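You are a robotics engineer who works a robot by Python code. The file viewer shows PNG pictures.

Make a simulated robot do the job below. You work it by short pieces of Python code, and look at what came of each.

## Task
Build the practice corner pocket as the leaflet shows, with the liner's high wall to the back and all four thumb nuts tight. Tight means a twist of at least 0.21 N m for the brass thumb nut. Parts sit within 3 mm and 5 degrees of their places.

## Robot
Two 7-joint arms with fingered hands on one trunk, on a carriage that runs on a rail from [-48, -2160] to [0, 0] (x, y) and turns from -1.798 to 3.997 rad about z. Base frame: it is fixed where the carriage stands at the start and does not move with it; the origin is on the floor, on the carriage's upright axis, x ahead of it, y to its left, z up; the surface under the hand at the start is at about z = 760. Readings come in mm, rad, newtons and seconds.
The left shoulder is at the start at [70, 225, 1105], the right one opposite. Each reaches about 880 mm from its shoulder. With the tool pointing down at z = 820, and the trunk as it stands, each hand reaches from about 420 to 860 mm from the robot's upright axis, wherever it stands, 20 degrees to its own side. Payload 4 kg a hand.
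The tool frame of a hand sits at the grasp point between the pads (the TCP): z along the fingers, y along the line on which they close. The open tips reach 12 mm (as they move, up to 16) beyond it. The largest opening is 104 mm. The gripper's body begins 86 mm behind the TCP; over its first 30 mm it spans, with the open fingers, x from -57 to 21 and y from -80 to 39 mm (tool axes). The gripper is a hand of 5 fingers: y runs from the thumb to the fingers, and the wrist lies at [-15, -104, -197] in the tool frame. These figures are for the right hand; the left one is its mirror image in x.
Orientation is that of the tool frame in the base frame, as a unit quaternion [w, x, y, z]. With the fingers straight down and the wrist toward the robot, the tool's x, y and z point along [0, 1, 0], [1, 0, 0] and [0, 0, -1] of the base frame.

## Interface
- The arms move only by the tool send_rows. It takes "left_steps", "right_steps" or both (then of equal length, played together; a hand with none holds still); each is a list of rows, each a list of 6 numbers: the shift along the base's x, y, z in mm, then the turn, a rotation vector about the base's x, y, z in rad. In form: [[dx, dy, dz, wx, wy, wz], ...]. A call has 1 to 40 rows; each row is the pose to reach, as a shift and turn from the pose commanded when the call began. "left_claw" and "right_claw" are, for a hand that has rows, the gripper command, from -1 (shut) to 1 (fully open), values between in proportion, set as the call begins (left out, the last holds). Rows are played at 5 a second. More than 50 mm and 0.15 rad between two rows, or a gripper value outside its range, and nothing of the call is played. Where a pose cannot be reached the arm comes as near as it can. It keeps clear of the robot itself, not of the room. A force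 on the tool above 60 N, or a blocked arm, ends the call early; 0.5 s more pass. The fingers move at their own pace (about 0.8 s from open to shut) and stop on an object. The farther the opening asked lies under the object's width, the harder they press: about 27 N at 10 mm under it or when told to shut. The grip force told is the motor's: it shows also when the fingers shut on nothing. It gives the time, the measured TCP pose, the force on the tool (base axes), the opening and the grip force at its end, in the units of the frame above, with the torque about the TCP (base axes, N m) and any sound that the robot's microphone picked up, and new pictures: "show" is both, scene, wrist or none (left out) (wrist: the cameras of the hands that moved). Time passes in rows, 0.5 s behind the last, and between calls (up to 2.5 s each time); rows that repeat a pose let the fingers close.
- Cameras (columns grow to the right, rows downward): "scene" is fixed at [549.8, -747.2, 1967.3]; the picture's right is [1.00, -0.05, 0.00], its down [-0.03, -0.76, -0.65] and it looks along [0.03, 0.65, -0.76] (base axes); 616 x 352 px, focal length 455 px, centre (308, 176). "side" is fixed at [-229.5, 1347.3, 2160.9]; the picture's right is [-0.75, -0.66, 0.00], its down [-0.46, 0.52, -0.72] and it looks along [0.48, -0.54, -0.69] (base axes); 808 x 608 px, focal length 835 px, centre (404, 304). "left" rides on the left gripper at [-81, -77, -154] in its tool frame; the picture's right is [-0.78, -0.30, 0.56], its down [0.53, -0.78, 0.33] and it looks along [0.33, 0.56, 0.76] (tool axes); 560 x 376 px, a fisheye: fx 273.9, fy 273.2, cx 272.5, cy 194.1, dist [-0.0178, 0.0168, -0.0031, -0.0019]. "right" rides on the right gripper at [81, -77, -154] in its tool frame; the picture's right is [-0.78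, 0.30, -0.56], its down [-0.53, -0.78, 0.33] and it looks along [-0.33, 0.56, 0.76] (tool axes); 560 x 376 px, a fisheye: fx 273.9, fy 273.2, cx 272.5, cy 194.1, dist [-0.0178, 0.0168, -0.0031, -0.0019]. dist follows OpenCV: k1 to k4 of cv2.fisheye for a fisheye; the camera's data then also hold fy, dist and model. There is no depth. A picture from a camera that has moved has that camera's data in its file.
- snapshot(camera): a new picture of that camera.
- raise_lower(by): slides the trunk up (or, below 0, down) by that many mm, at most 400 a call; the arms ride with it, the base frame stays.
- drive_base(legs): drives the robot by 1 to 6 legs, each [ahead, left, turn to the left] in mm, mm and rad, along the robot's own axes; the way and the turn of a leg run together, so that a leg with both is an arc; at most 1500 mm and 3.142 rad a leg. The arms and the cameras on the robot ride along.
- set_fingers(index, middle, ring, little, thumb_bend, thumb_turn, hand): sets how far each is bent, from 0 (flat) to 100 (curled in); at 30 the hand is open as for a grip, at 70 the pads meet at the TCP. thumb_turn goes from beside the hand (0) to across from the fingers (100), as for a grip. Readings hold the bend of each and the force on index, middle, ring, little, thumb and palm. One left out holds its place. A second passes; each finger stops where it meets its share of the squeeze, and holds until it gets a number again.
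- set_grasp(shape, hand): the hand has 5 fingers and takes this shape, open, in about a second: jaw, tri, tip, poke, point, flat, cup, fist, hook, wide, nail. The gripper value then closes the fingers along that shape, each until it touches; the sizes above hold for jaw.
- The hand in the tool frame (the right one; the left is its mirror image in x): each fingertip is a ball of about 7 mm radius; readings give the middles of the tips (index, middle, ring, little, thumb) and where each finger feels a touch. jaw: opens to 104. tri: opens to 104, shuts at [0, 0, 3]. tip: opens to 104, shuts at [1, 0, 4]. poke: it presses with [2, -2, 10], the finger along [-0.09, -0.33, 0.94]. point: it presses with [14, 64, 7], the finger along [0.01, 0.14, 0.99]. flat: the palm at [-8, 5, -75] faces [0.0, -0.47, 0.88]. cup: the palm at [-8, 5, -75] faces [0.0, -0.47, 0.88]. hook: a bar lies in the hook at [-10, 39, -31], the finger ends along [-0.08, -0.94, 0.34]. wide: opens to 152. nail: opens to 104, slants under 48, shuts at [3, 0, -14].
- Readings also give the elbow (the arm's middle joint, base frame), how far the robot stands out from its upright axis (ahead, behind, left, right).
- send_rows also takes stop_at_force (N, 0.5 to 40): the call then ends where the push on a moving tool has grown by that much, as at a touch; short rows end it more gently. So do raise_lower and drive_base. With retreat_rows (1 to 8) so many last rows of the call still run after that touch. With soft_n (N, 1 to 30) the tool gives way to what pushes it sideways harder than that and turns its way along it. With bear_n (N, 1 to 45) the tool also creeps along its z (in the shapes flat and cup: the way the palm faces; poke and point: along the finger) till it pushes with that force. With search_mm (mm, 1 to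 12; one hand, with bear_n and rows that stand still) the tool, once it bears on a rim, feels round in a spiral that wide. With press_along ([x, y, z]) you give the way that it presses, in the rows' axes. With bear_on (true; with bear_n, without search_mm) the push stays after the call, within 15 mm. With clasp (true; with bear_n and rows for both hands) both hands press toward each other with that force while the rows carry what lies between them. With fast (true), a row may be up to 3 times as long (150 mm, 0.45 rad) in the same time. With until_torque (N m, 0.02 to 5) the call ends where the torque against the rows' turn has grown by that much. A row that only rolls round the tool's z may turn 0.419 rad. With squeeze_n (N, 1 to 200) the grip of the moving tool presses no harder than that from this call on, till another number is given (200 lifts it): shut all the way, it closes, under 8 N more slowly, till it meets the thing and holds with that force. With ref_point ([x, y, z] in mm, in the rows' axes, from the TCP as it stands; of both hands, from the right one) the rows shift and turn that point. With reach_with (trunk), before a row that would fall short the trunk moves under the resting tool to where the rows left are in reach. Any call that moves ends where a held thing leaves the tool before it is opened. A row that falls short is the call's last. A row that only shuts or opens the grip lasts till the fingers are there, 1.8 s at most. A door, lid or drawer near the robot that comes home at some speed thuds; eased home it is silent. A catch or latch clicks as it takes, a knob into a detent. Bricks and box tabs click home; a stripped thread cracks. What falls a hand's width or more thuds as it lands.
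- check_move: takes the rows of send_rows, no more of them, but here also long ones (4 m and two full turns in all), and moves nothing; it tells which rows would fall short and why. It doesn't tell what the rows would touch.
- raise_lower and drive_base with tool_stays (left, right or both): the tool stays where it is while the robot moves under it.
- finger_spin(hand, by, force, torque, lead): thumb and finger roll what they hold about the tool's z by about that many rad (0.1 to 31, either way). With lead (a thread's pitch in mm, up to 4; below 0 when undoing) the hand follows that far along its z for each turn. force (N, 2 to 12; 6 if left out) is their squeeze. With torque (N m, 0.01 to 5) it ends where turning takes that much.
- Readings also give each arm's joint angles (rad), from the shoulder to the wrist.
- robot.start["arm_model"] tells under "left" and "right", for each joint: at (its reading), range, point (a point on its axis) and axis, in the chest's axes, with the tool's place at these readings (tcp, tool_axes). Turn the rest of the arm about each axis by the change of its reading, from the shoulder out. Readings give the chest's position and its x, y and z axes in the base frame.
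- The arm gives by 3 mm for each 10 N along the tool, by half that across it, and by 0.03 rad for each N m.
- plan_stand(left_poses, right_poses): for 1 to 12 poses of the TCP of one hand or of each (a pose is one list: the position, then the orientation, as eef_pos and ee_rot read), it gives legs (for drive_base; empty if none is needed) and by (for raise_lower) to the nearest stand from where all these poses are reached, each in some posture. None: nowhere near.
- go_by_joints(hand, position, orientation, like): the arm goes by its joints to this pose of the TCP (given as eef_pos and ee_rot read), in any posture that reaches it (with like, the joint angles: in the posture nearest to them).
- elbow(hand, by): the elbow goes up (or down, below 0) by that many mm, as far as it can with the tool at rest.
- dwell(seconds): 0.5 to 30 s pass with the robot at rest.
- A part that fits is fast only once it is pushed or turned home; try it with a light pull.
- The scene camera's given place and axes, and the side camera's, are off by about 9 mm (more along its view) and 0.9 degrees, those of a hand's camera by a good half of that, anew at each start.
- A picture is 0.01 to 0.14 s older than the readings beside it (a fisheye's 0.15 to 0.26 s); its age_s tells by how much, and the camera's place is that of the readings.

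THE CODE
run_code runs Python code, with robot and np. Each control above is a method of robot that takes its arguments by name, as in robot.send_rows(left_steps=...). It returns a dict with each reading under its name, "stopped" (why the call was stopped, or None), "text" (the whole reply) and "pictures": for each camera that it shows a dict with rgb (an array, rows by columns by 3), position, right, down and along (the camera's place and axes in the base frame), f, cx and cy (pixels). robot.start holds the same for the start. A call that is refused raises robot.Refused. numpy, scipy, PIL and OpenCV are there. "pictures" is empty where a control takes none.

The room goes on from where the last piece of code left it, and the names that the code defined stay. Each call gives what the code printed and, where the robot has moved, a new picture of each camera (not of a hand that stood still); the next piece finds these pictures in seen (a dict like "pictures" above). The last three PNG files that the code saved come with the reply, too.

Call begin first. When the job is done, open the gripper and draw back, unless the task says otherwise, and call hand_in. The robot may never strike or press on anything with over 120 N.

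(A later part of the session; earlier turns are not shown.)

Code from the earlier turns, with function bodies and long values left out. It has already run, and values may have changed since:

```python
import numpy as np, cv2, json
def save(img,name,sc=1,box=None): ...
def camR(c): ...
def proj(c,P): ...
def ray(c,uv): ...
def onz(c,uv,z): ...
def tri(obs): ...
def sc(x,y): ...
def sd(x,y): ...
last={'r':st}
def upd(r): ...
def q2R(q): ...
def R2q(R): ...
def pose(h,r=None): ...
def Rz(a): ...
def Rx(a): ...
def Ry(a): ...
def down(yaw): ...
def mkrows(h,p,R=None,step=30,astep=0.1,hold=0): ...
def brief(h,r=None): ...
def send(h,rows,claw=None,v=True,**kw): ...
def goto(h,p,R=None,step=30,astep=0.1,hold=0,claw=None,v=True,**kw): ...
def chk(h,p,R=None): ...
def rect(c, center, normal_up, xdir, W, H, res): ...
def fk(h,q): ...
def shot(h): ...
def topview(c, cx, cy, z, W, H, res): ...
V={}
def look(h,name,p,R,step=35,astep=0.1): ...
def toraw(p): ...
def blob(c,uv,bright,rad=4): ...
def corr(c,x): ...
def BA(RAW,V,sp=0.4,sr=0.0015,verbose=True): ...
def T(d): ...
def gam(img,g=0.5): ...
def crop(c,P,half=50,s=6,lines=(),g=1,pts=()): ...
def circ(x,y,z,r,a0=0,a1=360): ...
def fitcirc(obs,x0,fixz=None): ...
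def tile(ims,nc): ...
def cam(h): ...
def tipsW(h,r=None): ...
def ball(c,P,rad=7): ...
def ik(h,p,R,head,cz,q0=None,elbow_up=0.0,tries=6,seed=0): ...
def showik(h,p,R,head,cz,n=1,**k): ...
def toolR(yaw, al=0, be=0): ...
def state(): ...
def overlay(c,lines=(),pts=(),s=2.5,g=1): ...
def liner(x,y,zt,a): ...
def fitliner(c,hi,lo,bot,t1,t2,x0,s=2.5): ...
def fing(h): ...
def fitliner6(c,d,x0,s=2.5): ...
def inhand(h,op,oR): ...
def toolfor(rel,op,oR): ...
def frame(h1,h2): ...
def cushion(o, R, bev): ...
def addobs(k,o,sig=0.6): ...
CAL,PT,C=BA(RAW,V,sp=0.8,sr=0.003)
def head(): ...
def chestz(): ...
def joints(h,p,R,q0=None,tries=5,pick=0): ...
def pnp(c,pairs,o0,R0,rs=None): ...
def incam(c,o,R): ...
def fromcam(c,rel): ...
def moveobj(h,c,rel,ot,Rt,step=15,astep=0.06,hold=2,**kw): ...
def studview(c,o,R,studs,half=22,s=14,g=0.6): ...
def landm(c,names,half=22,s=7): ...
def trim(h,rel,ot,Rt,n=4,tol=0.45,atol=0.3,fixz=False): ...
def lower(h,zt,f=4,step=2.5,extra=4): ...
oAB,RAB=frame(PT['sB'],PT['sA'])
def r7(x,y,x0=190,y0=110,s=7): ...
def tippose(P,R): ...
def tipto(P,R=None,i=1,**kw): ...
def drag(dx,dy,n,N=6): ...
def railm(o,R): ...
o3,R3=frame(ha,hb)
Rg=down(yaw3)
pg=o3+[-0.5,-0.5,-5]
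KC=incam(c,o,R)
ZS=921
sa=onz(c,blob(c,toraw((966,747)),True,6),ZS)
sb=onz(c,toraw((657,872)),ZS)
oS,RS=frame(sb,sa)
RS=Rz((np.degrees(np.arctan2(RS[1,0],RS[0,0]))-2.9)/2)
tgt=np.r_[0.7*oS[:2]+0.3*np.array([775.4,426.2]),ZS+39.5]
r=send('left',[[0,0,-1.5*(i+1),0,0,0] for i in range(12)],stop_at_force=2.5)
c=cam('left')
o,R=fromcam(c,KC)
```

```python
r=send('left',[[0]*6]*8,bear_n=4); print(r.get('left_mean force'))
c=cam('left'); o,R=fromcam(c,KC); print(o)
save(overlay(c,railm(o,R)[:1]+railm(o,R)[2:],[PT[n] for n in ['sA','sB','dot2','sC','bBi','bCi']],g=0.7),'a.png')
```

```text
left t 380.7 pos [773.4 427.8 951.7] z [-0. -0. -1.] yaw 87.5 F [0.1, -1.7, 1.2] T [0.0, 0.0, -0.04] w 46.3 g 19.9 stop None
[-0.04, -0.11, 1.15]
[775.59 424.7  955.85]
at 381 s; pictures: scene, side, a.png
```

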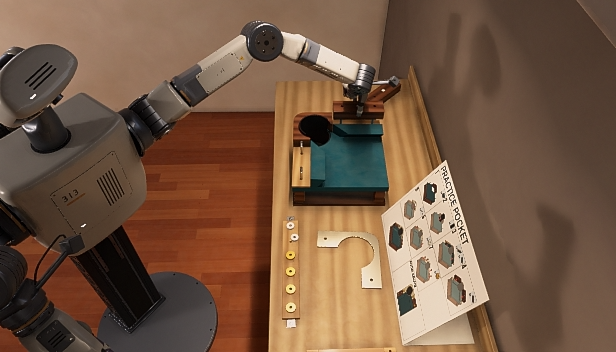

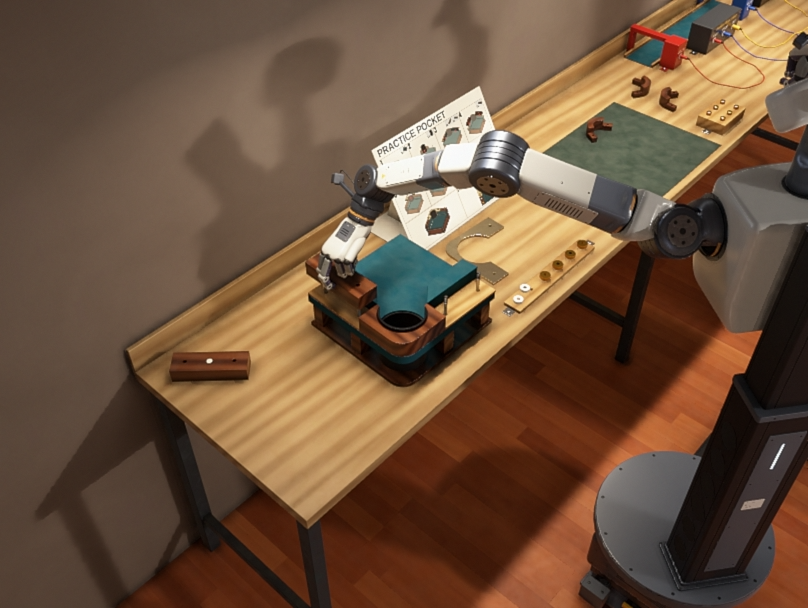

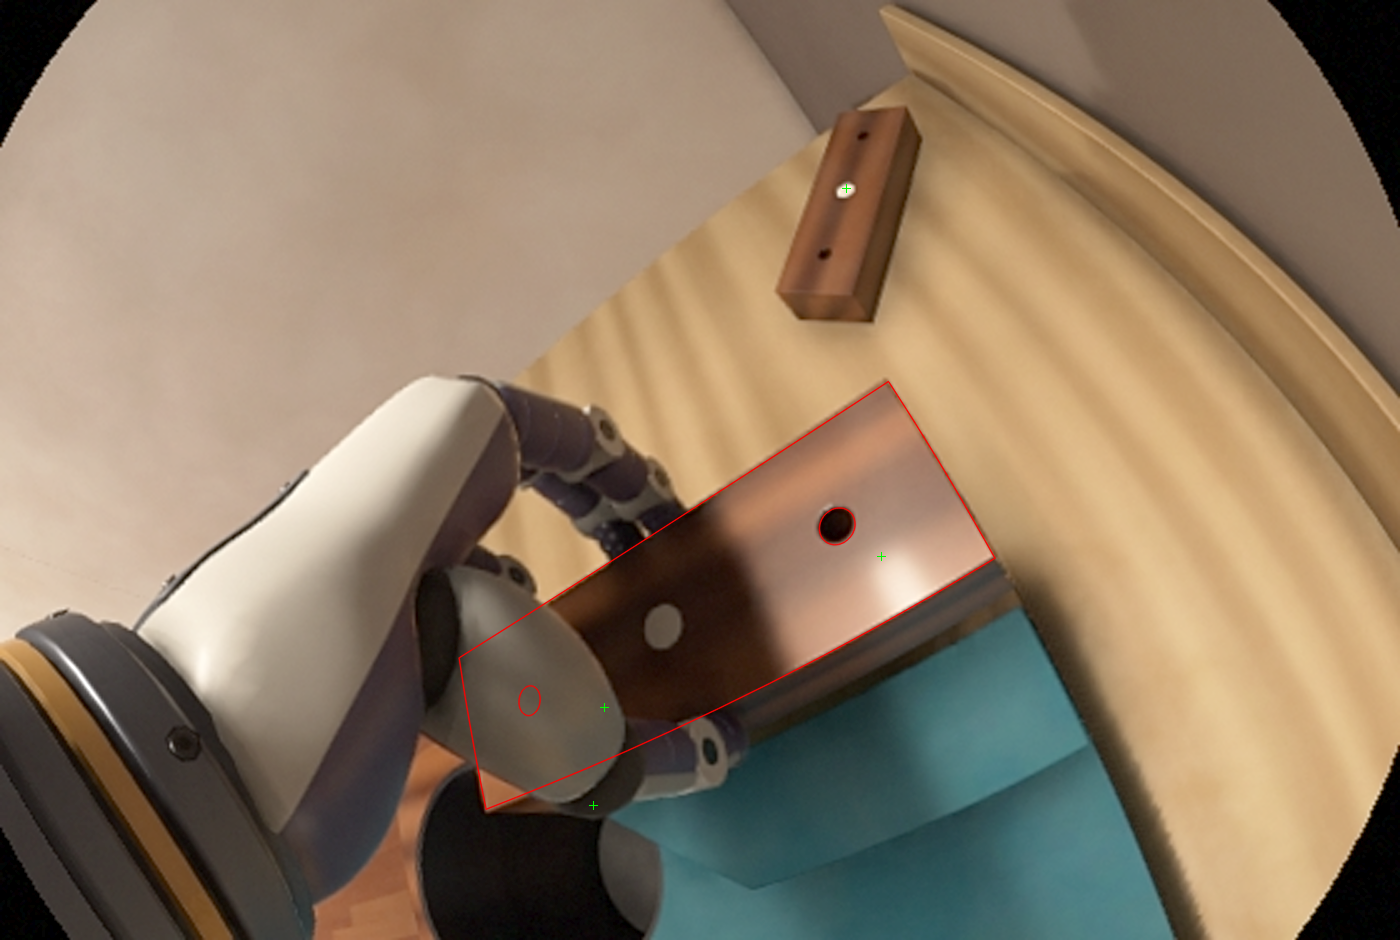

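```python
r=send('left',[[0]*6]*3,bear_n=6,search_mm=3); fing('left'); print([l for l in r['text'].split('\n') if not l.startswith(('left_','right_'))])
c=cam('left'); o,R=fromcam(c,KC); print(o)
save(overlay(c,railm(o,R)[:1]+railm(o,R)[2:],[PT[n] for n in ['sA','sB','dot2','sC','bBi','bCi']],g=0.7),'a.png')
```

```text
left t 383.5 pos [777.9 427.3 943.9] z [-0.04 -0.   -1.  ] yaw 88.5 F [1.8, -1.0, -1.9] T [0.04, 0.03, 0.01] w 46.5 g 20.4 stop stopped in row 3 (left hand): it sank and bears again, or is held from two sides; the commanded pose is now the measured one
  bend [51.0, 52.0, 100.0, 100.0, 55.0, 100.0] ff [9.0, 11.2, 0.0, 0.1, 19.9, 0.1] w 46.5 g 20.4
  tips [[-8.2, 31.2, 4.7], [8.3, 30.7, 4.9], [25.6, -5.3, -65.2], [37.1, -6.1, -70.0], [-0.8, -34.1, 3.1]]
   left_touch [[-8.4, 26.7, 3.8], [8.1, 27.2, 3.9], None, None, [-1.3, -29.2, 2.5]]
['time: 383.5', "left joints allow a turn about the tool's z of: [2.269, -0.349]", 'the left tool went since the first touch: [2.7, 0.3, -6.7]', 'trunk travel left (down, up): [-693.0, 247.0]', 'robot x, y, heading: [-1.7, -2.2, -0.695]', 'stands out: [1579.0, 236.0, 880.0, 1943.0]', 'chest position: [0.3, -0.6, 1197.9]', 'chest axes: [[0.7693, -0.6389, -0.0002], [0.6389, 0.7693, -0.0003], [0.0004, 0.0002, 1.0]]', 'stopped in row 3 (left hand): it sank and bears again, or is held from two sides; the commanded pose is now the measured one']
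[778.06 424.5  949.68]
at 383 s; pictures: scene, left, side, a.png
```

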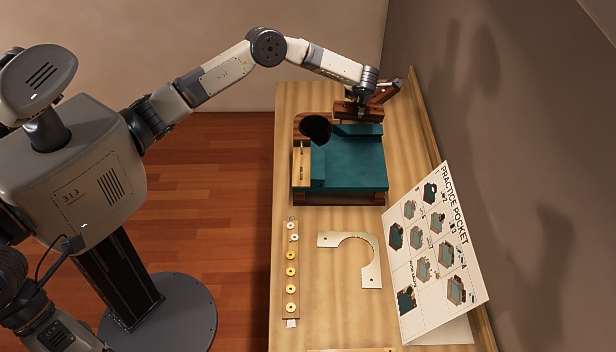

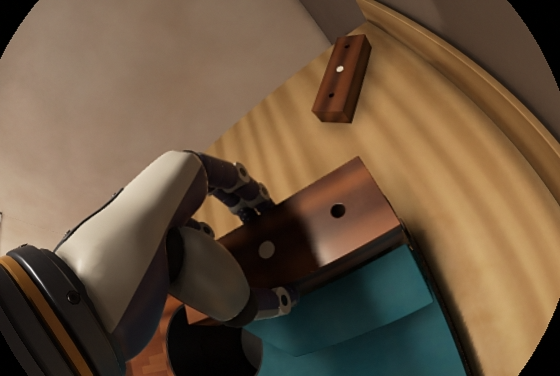

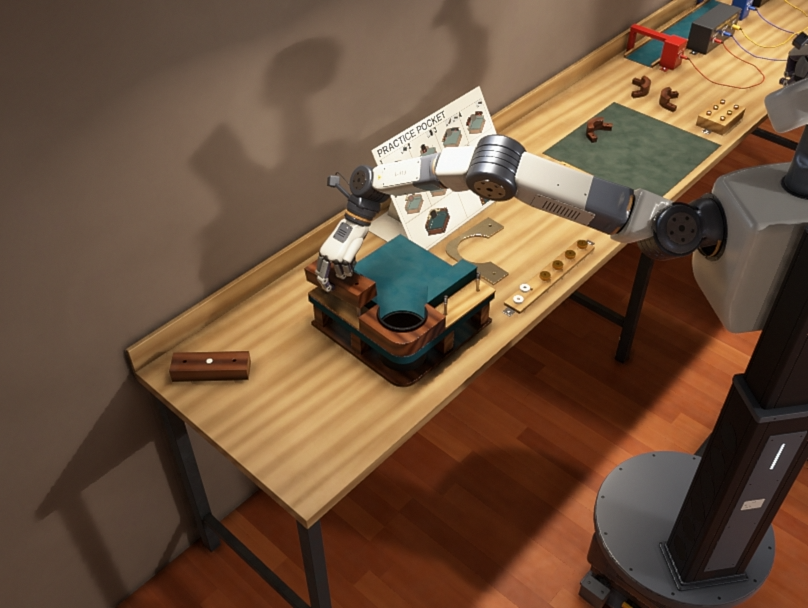

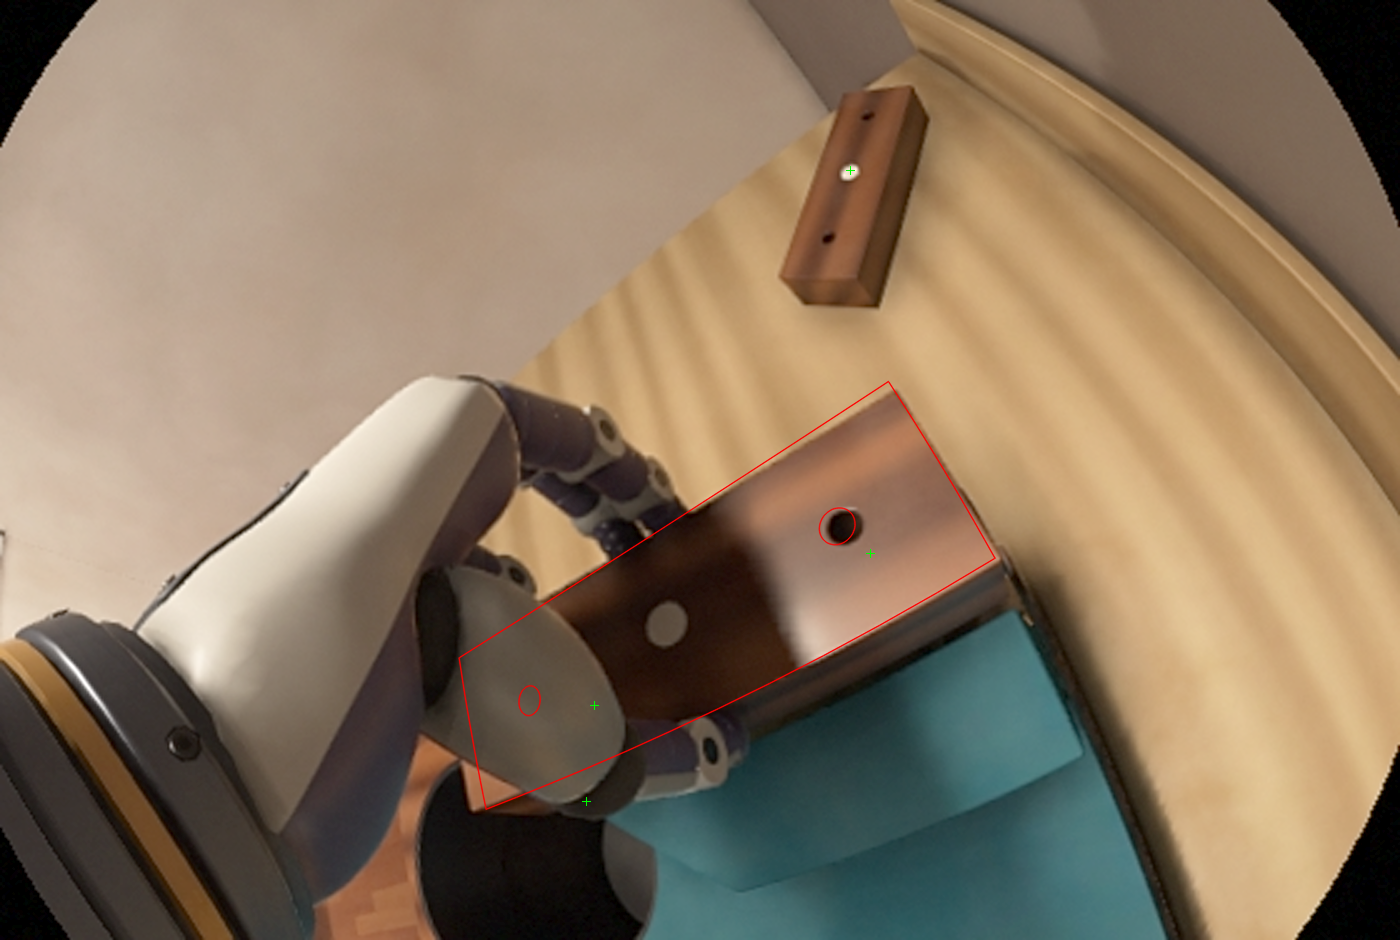

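```python
V['t1']=c
save(tile([gam(cv2.resize(c['rgb'][140:250,320:430],None,fx=7,fy=7,interpolation=cv2.INTER_CUBIC),0.7),gam(cv2.resize(c['rgb'][230:340,170:280],None,fx=7,fy=7,interpolation=cv2.INTER_CUBIC),0.7)],2),'a.png')
s=robot.snapshot(camera='side')['pictures']['side']; s2=robot.snapshot(camera='scene')['pictures']['scene']
save(tile([gam(cv2.resize(s['rgb'][250:340,295:395],None,fx=8,fy=8,interpolation=cv2.INTER_CUBIC),0.6),gam(cv2.resize(s2['rgb'][85:145,325:395],None,fx=11,fy=11,interpolation=cv2.INTER_CUBIC),0.6)],2),'b.png')
```

```text
at 383 s; pictures: a.png, b.png
```

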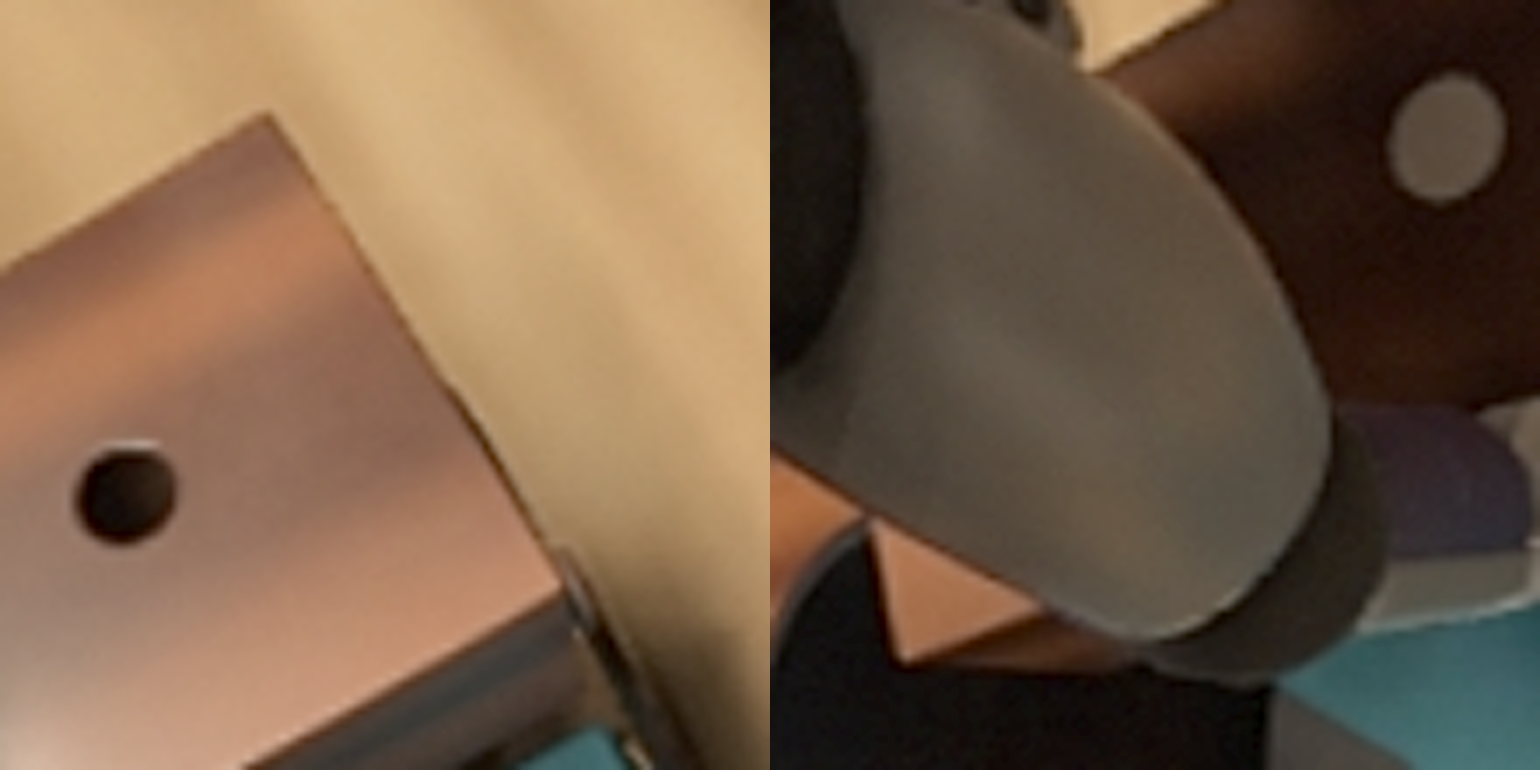

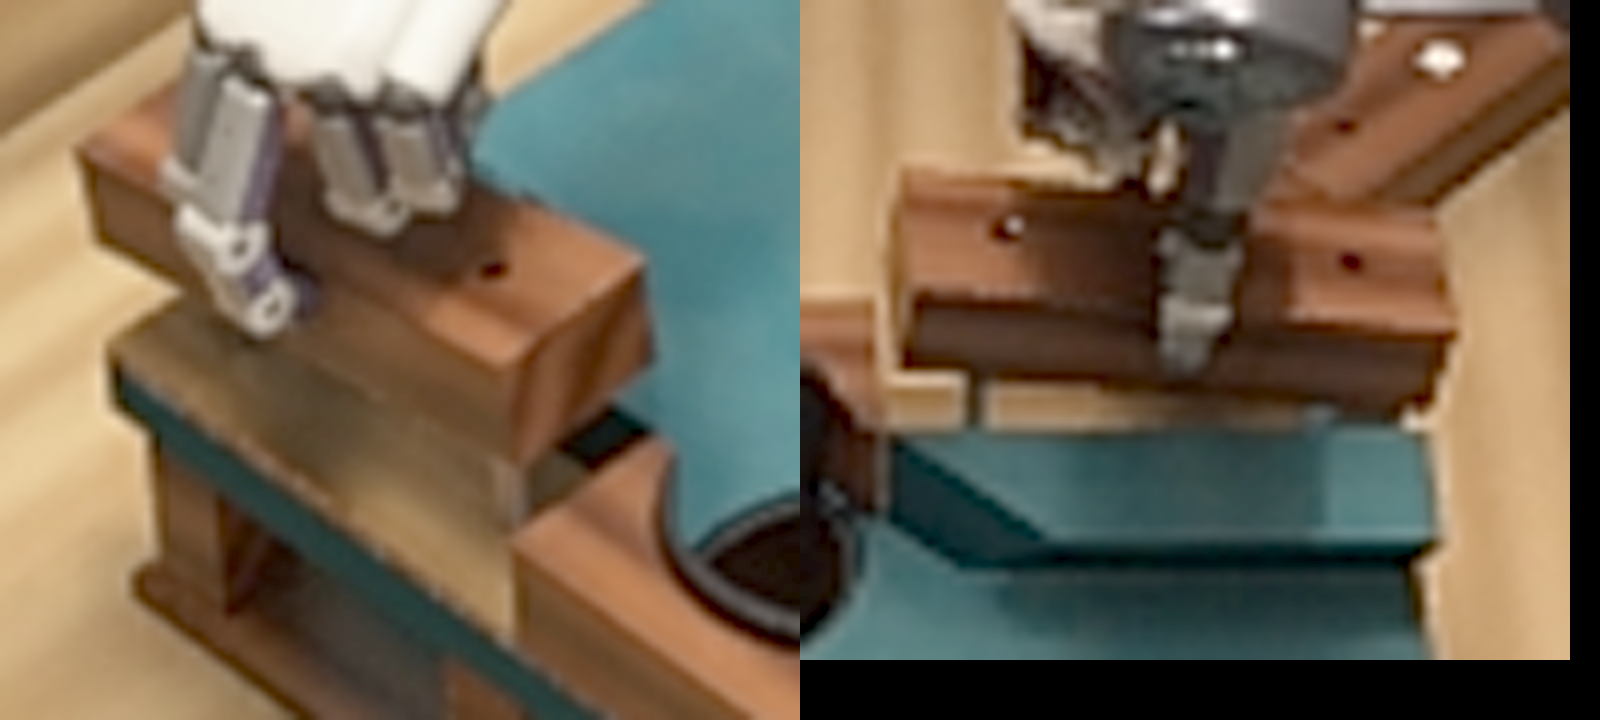

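```python
f1=lambda x,y:r7(x,y,320,140); f2=lambda x,y:r7(x-770,y,170,230)
o,R=pnp(c,[((0,0,0),f2(1447,138),0.3),((55,0,0),f1(126,495),0.4),((85,28,0),f1(268,110),0.5),((85,-28,0),f1(563,585),0.5),((85,-28,-35),f1(588,690),1.0),((-85,-28,0),f2(901,667),0.5)],o,R,rs=0.1)
KC=incam(c,o,R)
print(R,np.degrees(np.arctan2(R[1,0],R[0,0])))
for x,s in[(55,sa),(-55,sb)]:
    b=o+R@[x,0,-35]; t=b+R[:,2]*(ZS-b[2])/R[2,2]; print(b,t-s)
print(proj(c,PT['dot2'])[0]-blob(c,proj(c,PT['dot2'])[0],True,5))
```

```text
pnp d [ 1.25 -0.33  0.71] [0.04 4.95 0.91] res [ 0.2  1.1 -0.  -0.  -0.3 -0.1  0.4 -0.4 -0.4 -0.4 -0.4 -1.1]
[[ 0.99  0.02  0.13]
 [-0.02  1.    0.  ]
 [-0.13 -0.    0.99]] -0.9794512456152723
[829.22 423.19 908.47] [0.66 0.74 0.  ]
[720.19 425.06 922.93] [-0.79 -2.93  0.  ]
[ 0.06 -0.63]
at 383 s; pictures: none, as the robot has not moved
```

```python
def railpose(yaw,tilt,zB,A):
    Rr=Rz(yaw)@Ry(tilt); b=np.r_[A[:2],0]-Rr@[55,0,-35]; b[2]=zB-(Rr@[-55,0,-35])[2]; return b,Rr
A=sa+[0.3,0.5,0]
ot,Rt=railpose(-3.0,2.2,922.3,A)
moveobj('left',c,KC,ot,Rt,step=2,astep=0.012)
c=trim('left',KC,ot,Rt,n=2)
o,R=fromcam(c,KC); print(o+R@[55,0,-35]-sa,o+R@[-55,0,-35]-sb)
r=send('left',[[0,0,-1*(i+1),0,0,0] for i in range(8)],stop_at_force=2.5)
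c=cam('left'); o,R=fromcam(c,KC); print(o+R@[55,0,-35]-sa,o+R@[-55,0,-35]-sb)
save(overlay(c,railm(o,R)[:1]+railm(o,R)[2:],[PT[n] for n in ['sA','sB','dot2','sC','bBi','bCi']],g=0.7),'a.png')
```

```text
left t 385.7 pos [776.7 427.1 949.4] z [ 0.05 -0.01 -1.  ] yaw 86.4 F [-1.0, 0.9, -2.0] T [-0.01, -0.02, 0.05] w 46.5 g 19.9 stop None
 trim [ 0.17 -0.29 -0.09] [ 0.19  0.03 -0.05]
[ 0.15  0.71 -2.79] [-0.12  0.87  1.35]
left t 387.7 pos [774.6 427.5 942.2] z [ 0.05 -0.01 -1.  ] yaw 86.4 F [-0.8, -1.4, -3.1] T [-0.01, 0.03, 0.0] w 46.5 g 19.6 stop None
[  0.26  -0.17 -11.67] [-0.02  0.02 -7.52]
at 388 s; pictures: scene, left, side, a.png
```

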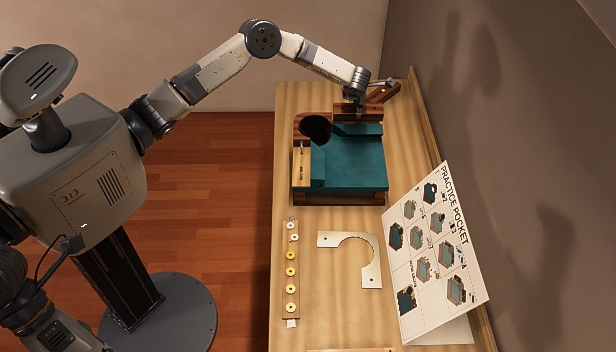

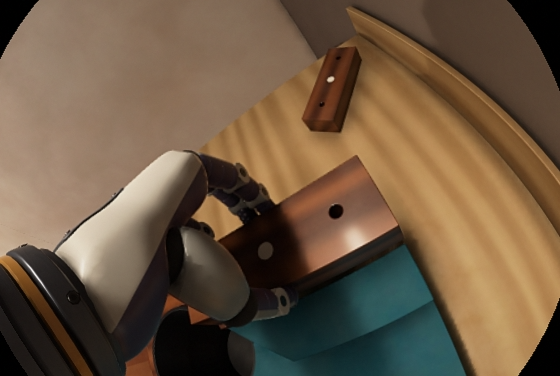

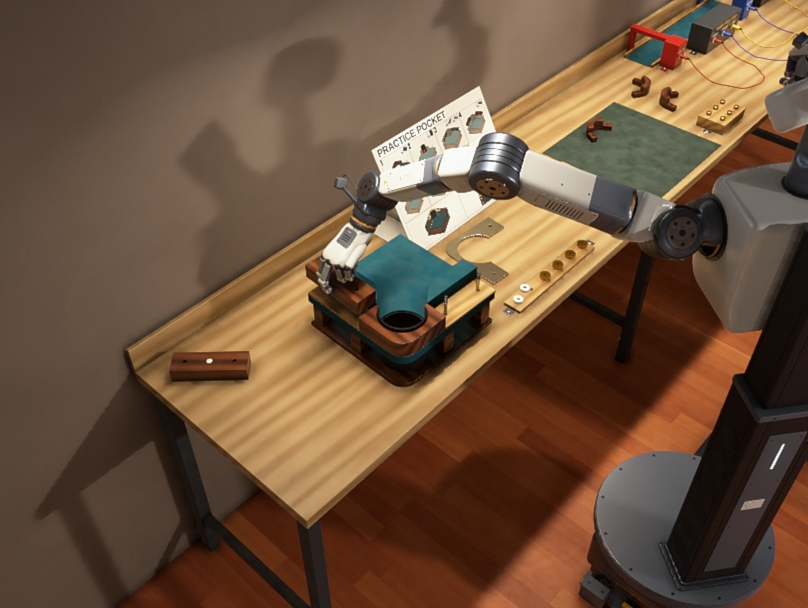

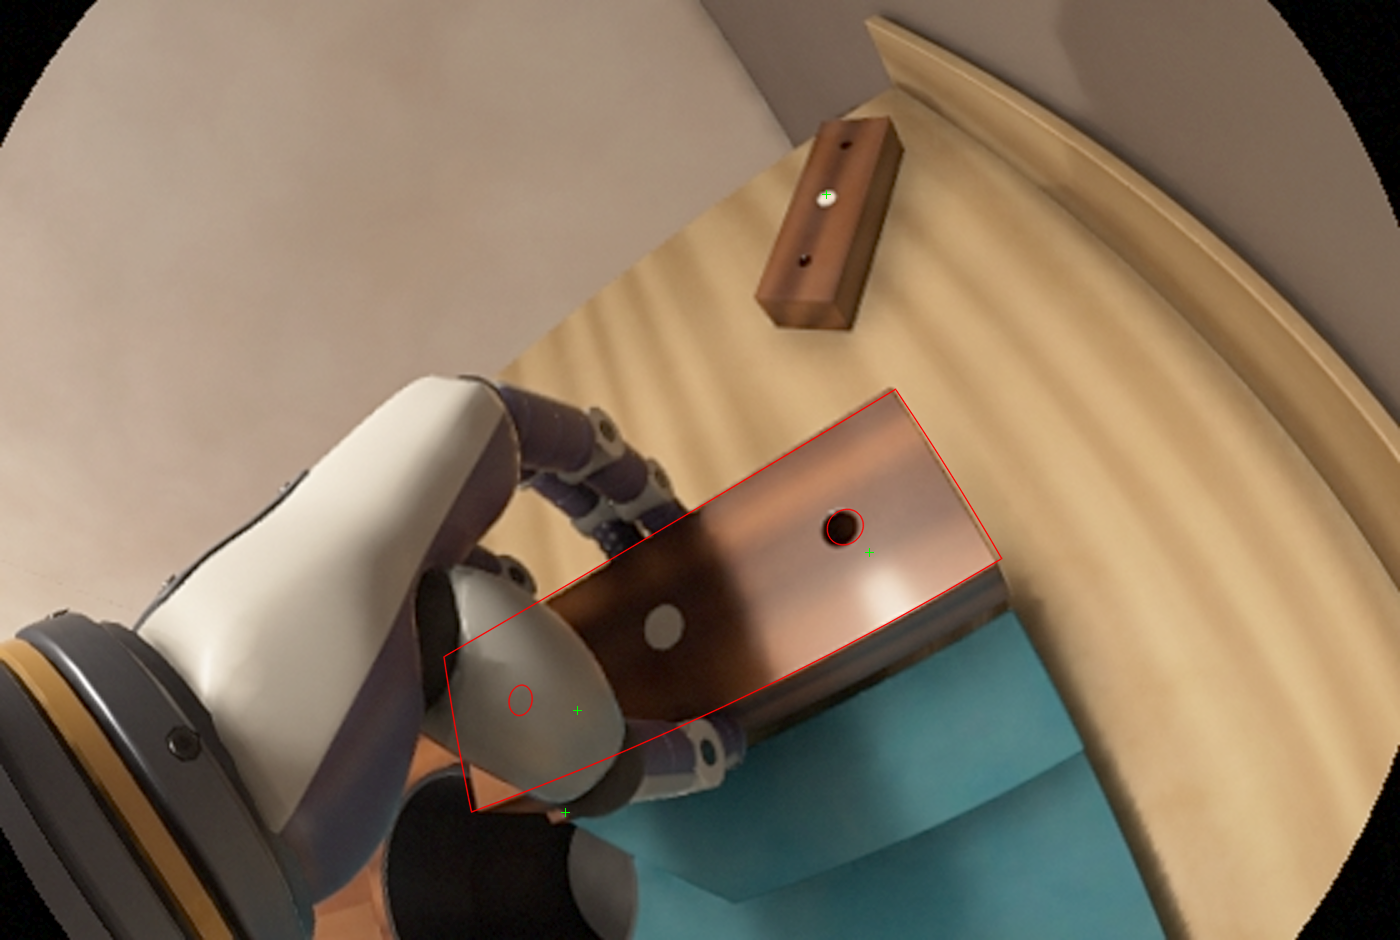

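```python
send('left',[[0,0,0,0,-0.01,0],[0,0,0,0,-0.018,0]],ref_point=[0,0,-25])
r=lower('left',914,3,step=1.5,extra=2); fing('left'); print(tipsW('left')[4])
c=cam('left'); o,R=fromcam(c,KC); print(o)
save(overlay(c,railm(o,R)[:1]+railm(o,R)[2:],[PT[n] for n in ['sA','sB','dot2','sC','bBi','bCi']],g=0.7),'a.png')
```

```text
left t 388.2 pos [774.9 427.6 941.3] z [ 0.08 -0.   -1.  ] yaw 86.5 F [0.5, 0.9, -2.4] T [0.05, -0.02, 0.01] w 46.5 g 20.2 stop None
left t 390.4 pos [774.8 428.9 931.2] z [ 0.07 -0.   -1.  ] yaw 86.6 F [-1.0, 0.4, -2.6] T [0.03, 0.04, -0.05] w 46.3 g 20.0 stop stopped in row 9 (left hand): the force on the tool changed by as much as was asked; the commanded pose now lies on the row's line, as far along as the tool got
  bend [51.0, 52.0, 100.0, 100.0, 55.0, 100.0] ff [9.5, 10.3, 0.1, 0.1, 19.7, 0.1] w 46.3 g 20.0
  tips [[-8.2, 31.2, 4.7], [8.3, 30.7, 4.9], [25.6, -5.3, -65.2], [37.1, -6.1, -70.0], [0.1, -34.3, 2.8]]
   left_touch [[-8.5, 26.8, 3.4], [7.7, 27.1, 4.2], None, None, [0.0, -30.3, 3.5]]
[772.85 394.67 928.26]
[775.49 426.77 936.93]
at 390 s; pictures: scene, left, side, a.png
```

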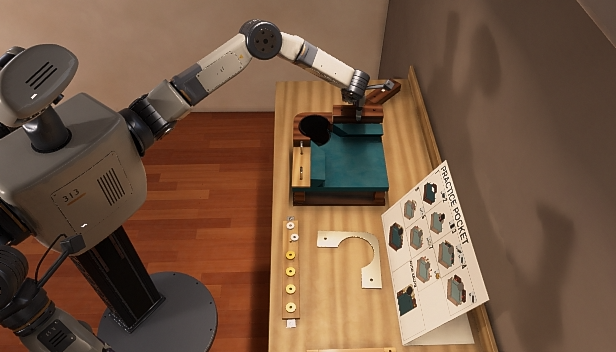

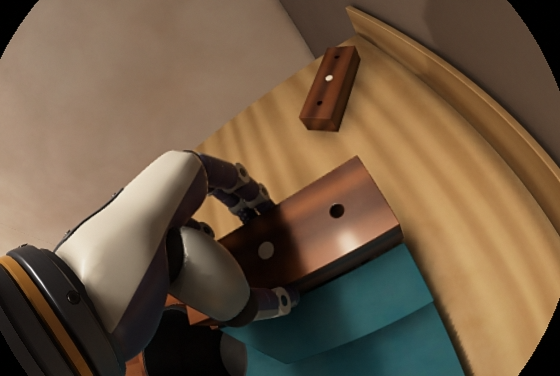

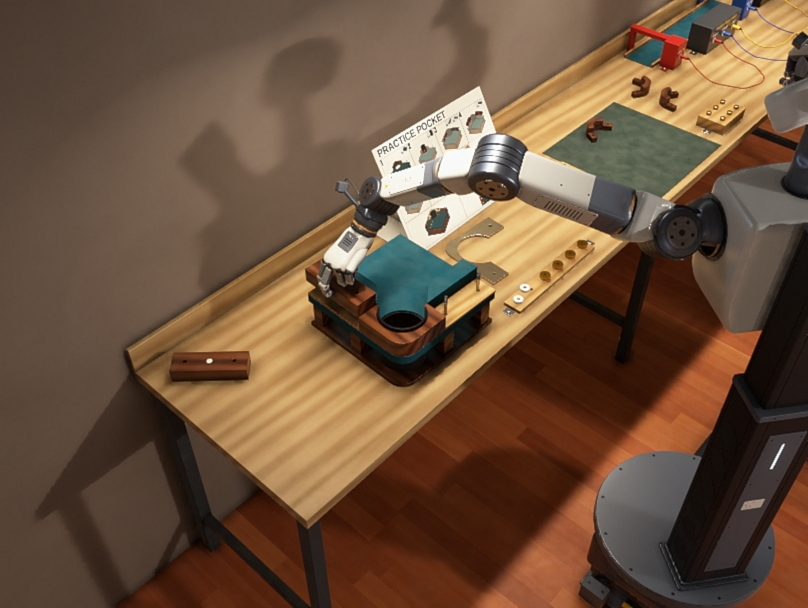

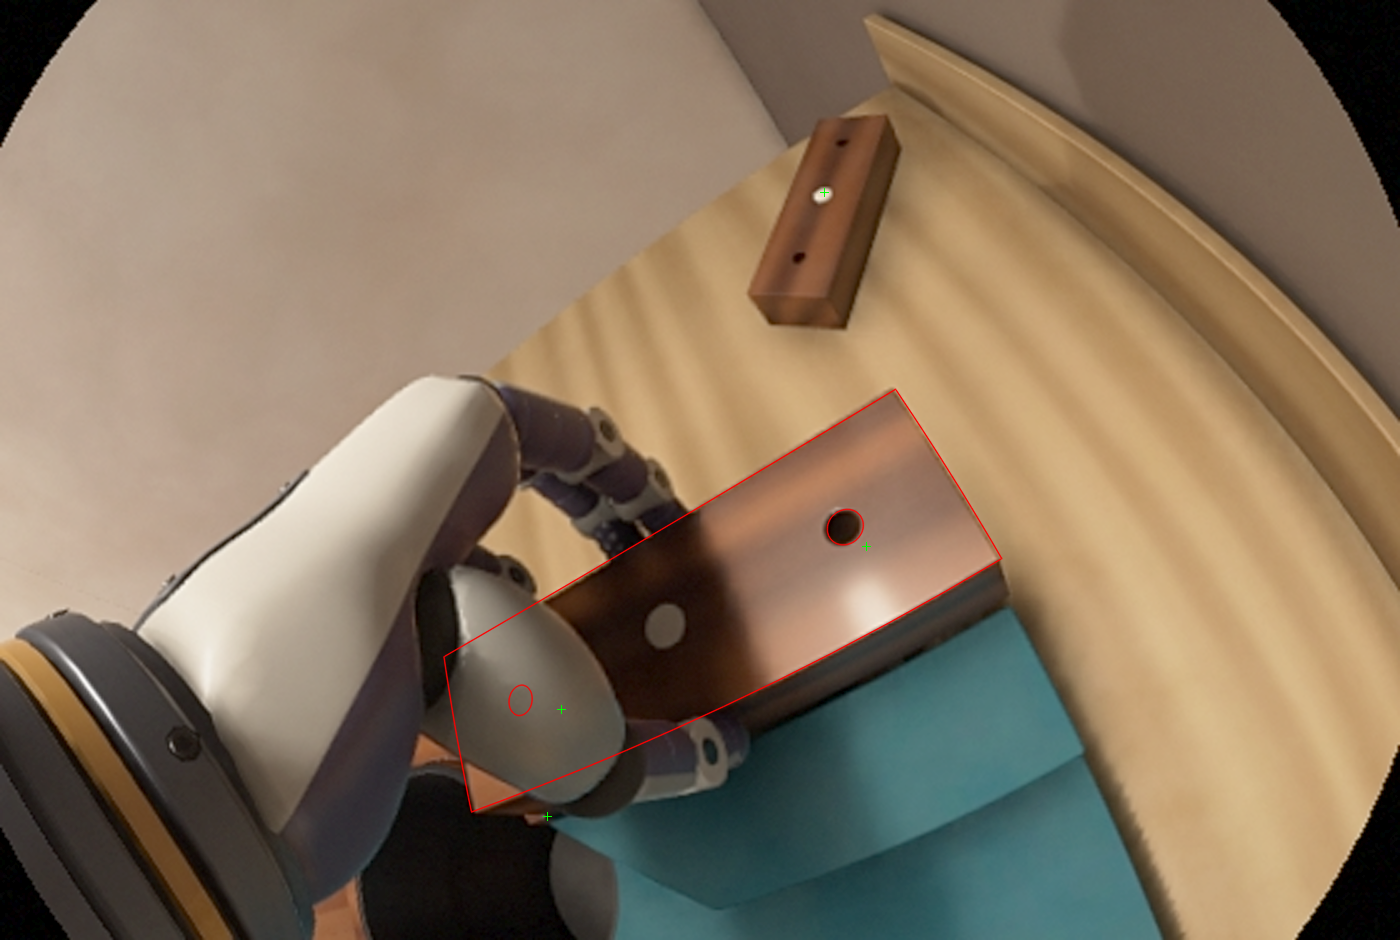

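```python
send('left',[[0,0,0.7,0,0,0],[1.2,-0.1,0.7,0,0,0],[1.2,-0.1,0.7,0,0,0],[1.2,-0.1,0.7,0,0,0]]); print(last['r'].get('left_mean force'))
r=lower('left',912,3.5,step=1.5,extra=2); fing('left'); print(tipsW('left')[4])
c=cam('left'); o,R=fromcam(c,KC); print(o,R[:,0],R[:,2])
```

```text
left t 391.3 pos [775.2 429.  932.9] z [ 0.07 -0.   -1.  ] yaw 86.7 F [-3.1, -0.2, -2.9] T [0.0, 0.05, -0.01] w 46.4 g 19.9 stop None
[-3.55, -0.56, -3.66]
left t 392.5 pos [777.7 429.1 930.7] z [ 0.07 -0.   -1.  ] yaw 86.6 F [-2.8, -0.4, -2.4] T [-0.03, 0.03, 0.02] w 46.4 g 19.5 stop stopped in row 3 (left hand): the force on the tool changed by as much as was asked; the commanded pose now lies on the row's line, as far along as the tool got
  bend [51.0, 52.0, 100.0, 100.0, 55.0, 100.0] ff [9.0, 10.1, 0.0, 0.0, 19.8, 0.0] w 46.4 g 19.5
  tips [[-8.2, 31.2, 4.7], [8.7, 31.2, 4.1], [25.6, -5.3, -65.2], [37.1, -6.1, -70.0], [0.1, -34.3, 2.8]]
   left_touch [[-7.7, 26.4, 3.7], [8.5, 26.8, 3.8], None, None, [-0.9, -30.4, 3.3]]
[775.75 394.87 927.76]
[777.06 426.32 936.46] [ 1.   -0.05 -0.02] [ 0.02 -0.    1.  ]
at 393 s; pictures: scene, side
```

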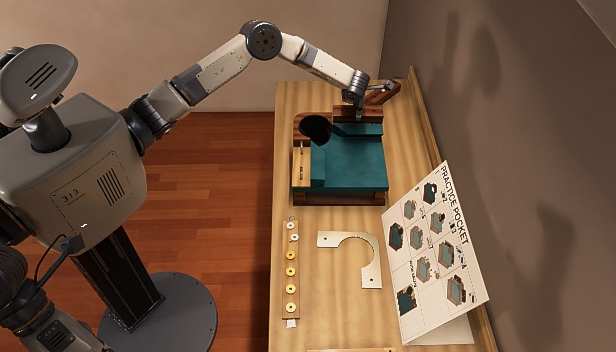

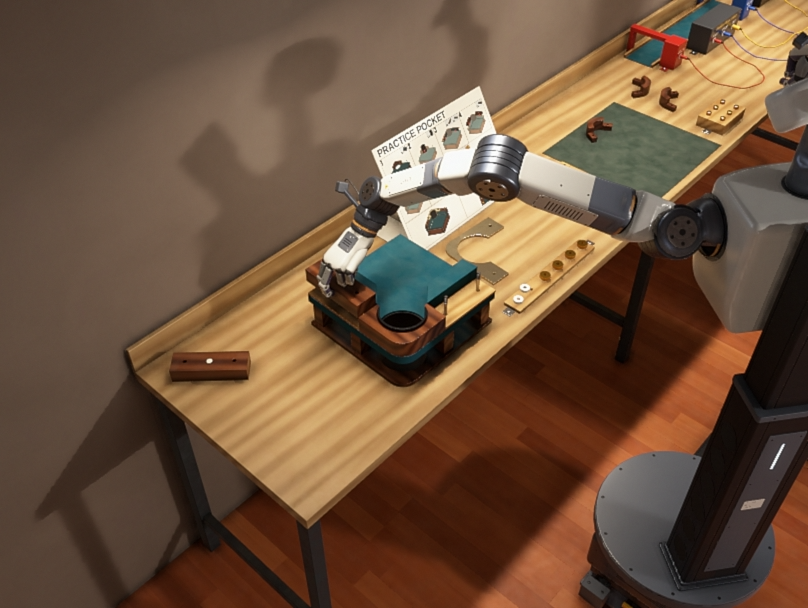

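```python
send('left',[[-0.5,0,0,0,0,0]]*3); print(last['r'].get('left_mean force'))
r=send('left',[[0]*6]*8,bear_n=5); print(r.get('left_mean force'))
for i in range(2): r=send('left',[[0]*6]*3,bear_n=5); print(r.get('left_mean force'))
c=cam('left'); o,R=fromcam(c,KC); print(o,R[:,0],R[:,2])
save(overlay(c,railm(o,R)[:1]+railm(o,R)[2:],[PT[n] for n in ['sA','sB','dot2','sC','bBi','bCi']],g=0.7),'a.png')
```

```text
left t 393.2 pos [776.1 427.1 931.9] z [ 0.07 -0.   -1.  ] yaw 86.6 F [-1.7, -0.6, -3.6] T [0.01, -0.02, -0.04] w 46.4 g 19.9 stop None
[-1.31, -0.15, -2.53]
left t 395.1 pos [776.7 428.8 922.5] z [ 0.07 -0.   -1.  ] yaw 86.6 F [-3.2, 0.2, -2.2] T [-0.03, 0.06, 0.02] w 46.3 g 20.0 stop None
[-2.36, 0.11, -1.32]
left t 396.0 pos [776.8 428.  919. ] z [ 0.07 -0.   -1.  ] yaw 86.6 F [-3.3, -0.6, -0.5] T [-0.04, 0.05, 0.01] w 46.3 g 20.0 stop None
[-2.71, -0.29, -1.29]
left t 397.0 pos [776.7 427.9 917.8] z [ 0.07 -0.   -1.  ] yaw 86.6 F [-4.0, -0.3, -0.1] T [0.02, 0.04, 0.04] w 46.3 g 20.0 stop None
[-2.82, -0.17, -0.89]
[777.42 425.5  921.43] [ 1.   -0.05 -0.02] [ 0.02 -0.01  1.  ]
at 397 s; pictures: scene, left, side, a.png
```

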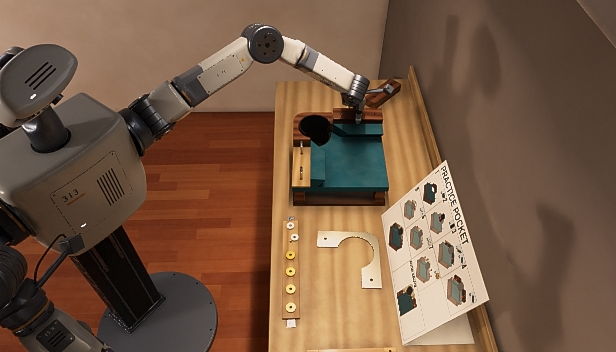

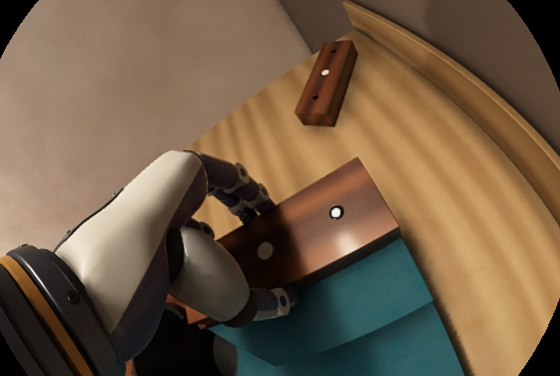

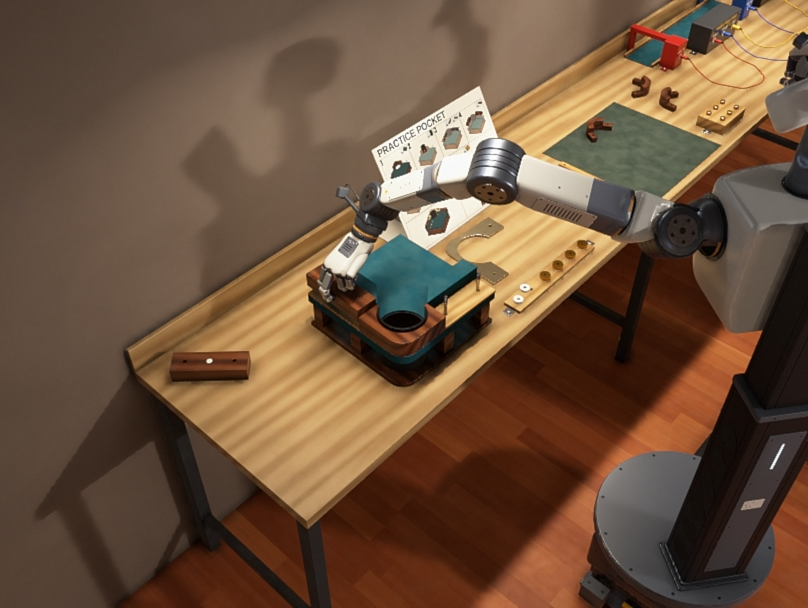

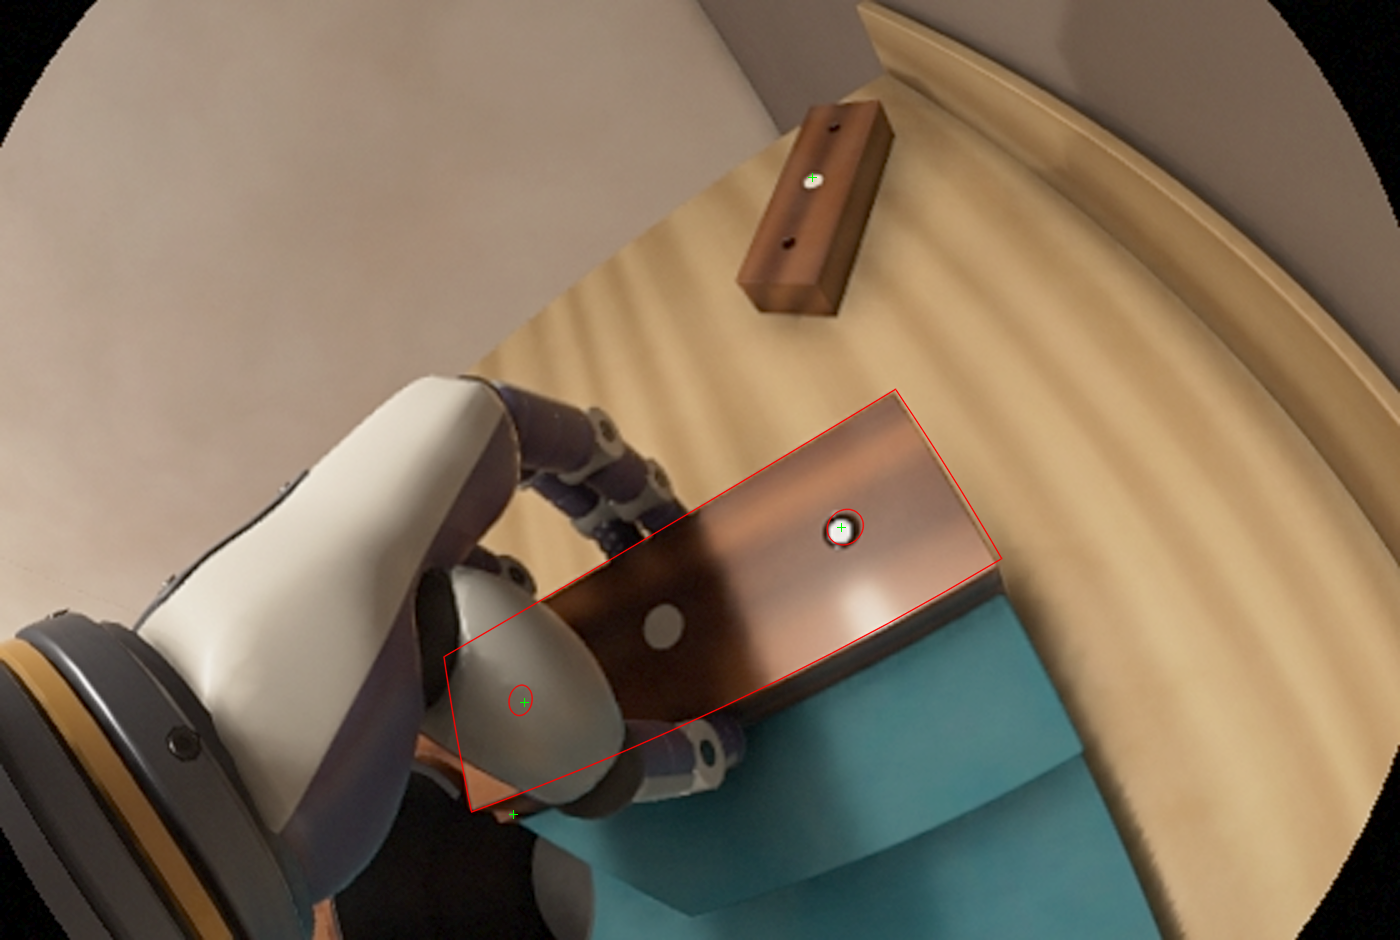

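```python
send('left',[[-0.6,0,0,0,0,0]]*2)
r=lower('left',911,3,step=1,extra=0); fing('left'); print(tipsW('left')[4])
send('left',[[0,0,0.5,0,0,0]]*3,squeeze_n=3)
r=send('left',[[0]*6]*4,claw=0.4,squeeze_n=20)
send('left',[[0,0,10*(i+1),0,0,0] for i in range(8)]+[[0,0,80,0,0,0]]*2)
c=cam('left'); save(overlay(c,railm(np.r_[oS[:2],901],RS)[:1],[sa,sb],g=0.7),'a.png')
s=robot.snapshot(camera='side')['pictures']['side']; save(s,'b.png',6,(295,240,465,380))
```

```text
left t 397.4 pos [776.6 427.8 917.8] z [ 0.07 -0.   -1.  ] yaw 86.6 F [-3.3, -0.3, -0.6] T [-0.01, 0.03, 0.02] w 46.3 g 19.5 stop None
left t 399.3 pos [775.4 427.9 913. ] z [ 0.07 -0.   -1.  ] yaw 86.6 F [-0.3, -0.7, -2.9] T [-0.02, 0.07, -0.02] w 46.3 g 19.8 stop stopped in row 7 (left hand): the force on the tool changed by as much as was asked; the commanded pose now lies on the row's line, as far along as the tool got
  bend [51.0, 52.0, 100.0, 100.0, 55.0, 100.0] ff [9.3, 10.5, 0.0, 0.1, 20.1, 0.1] w 46.3 g 19.8
  tips [[-8.2, 31.2, 4.7], [7.3, 31.4, 4.2], [25.6, -5.3, -65.2], [37.1, -6.1, -70.0], [0.5, -33.6, 2.9]]
   left_touch [[-7.8, 27.2, 4.2], [7.7, 27.3, 4.0], None, None, [-0.8, -29.4, 3.7]]
[773.1  394.38 910.  ]
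left t 400.4 pos [775.8 428.3 913.4] z [ 0.07 -0.   -1.  ] yaw 86.6 F [-3.5, 0.0, -0.8] T [0.03, 0.01, -0.04] w 51.2 g 4.0 stop None
left t 402.3 pos [777.1 429.2 913.9] z [ 0.07 -0.   -1.  ] yaw 86.5 F [-0.6, 1.3, -0.3] T [0.0, 0.01, 0.03] w 74.1 g 0.2 stop None
left t 404.4 pos [776.5 427.8 992.3] z [ 0.07 -0.   -1.  ] yaw 86.5 F [0.5, -0.2, -0.7] T [0.02, 0.03, 0.01] w 74.1 g 0.1 stop None
at 404 s; pictures: scene, left, side, a.png, b.png
```

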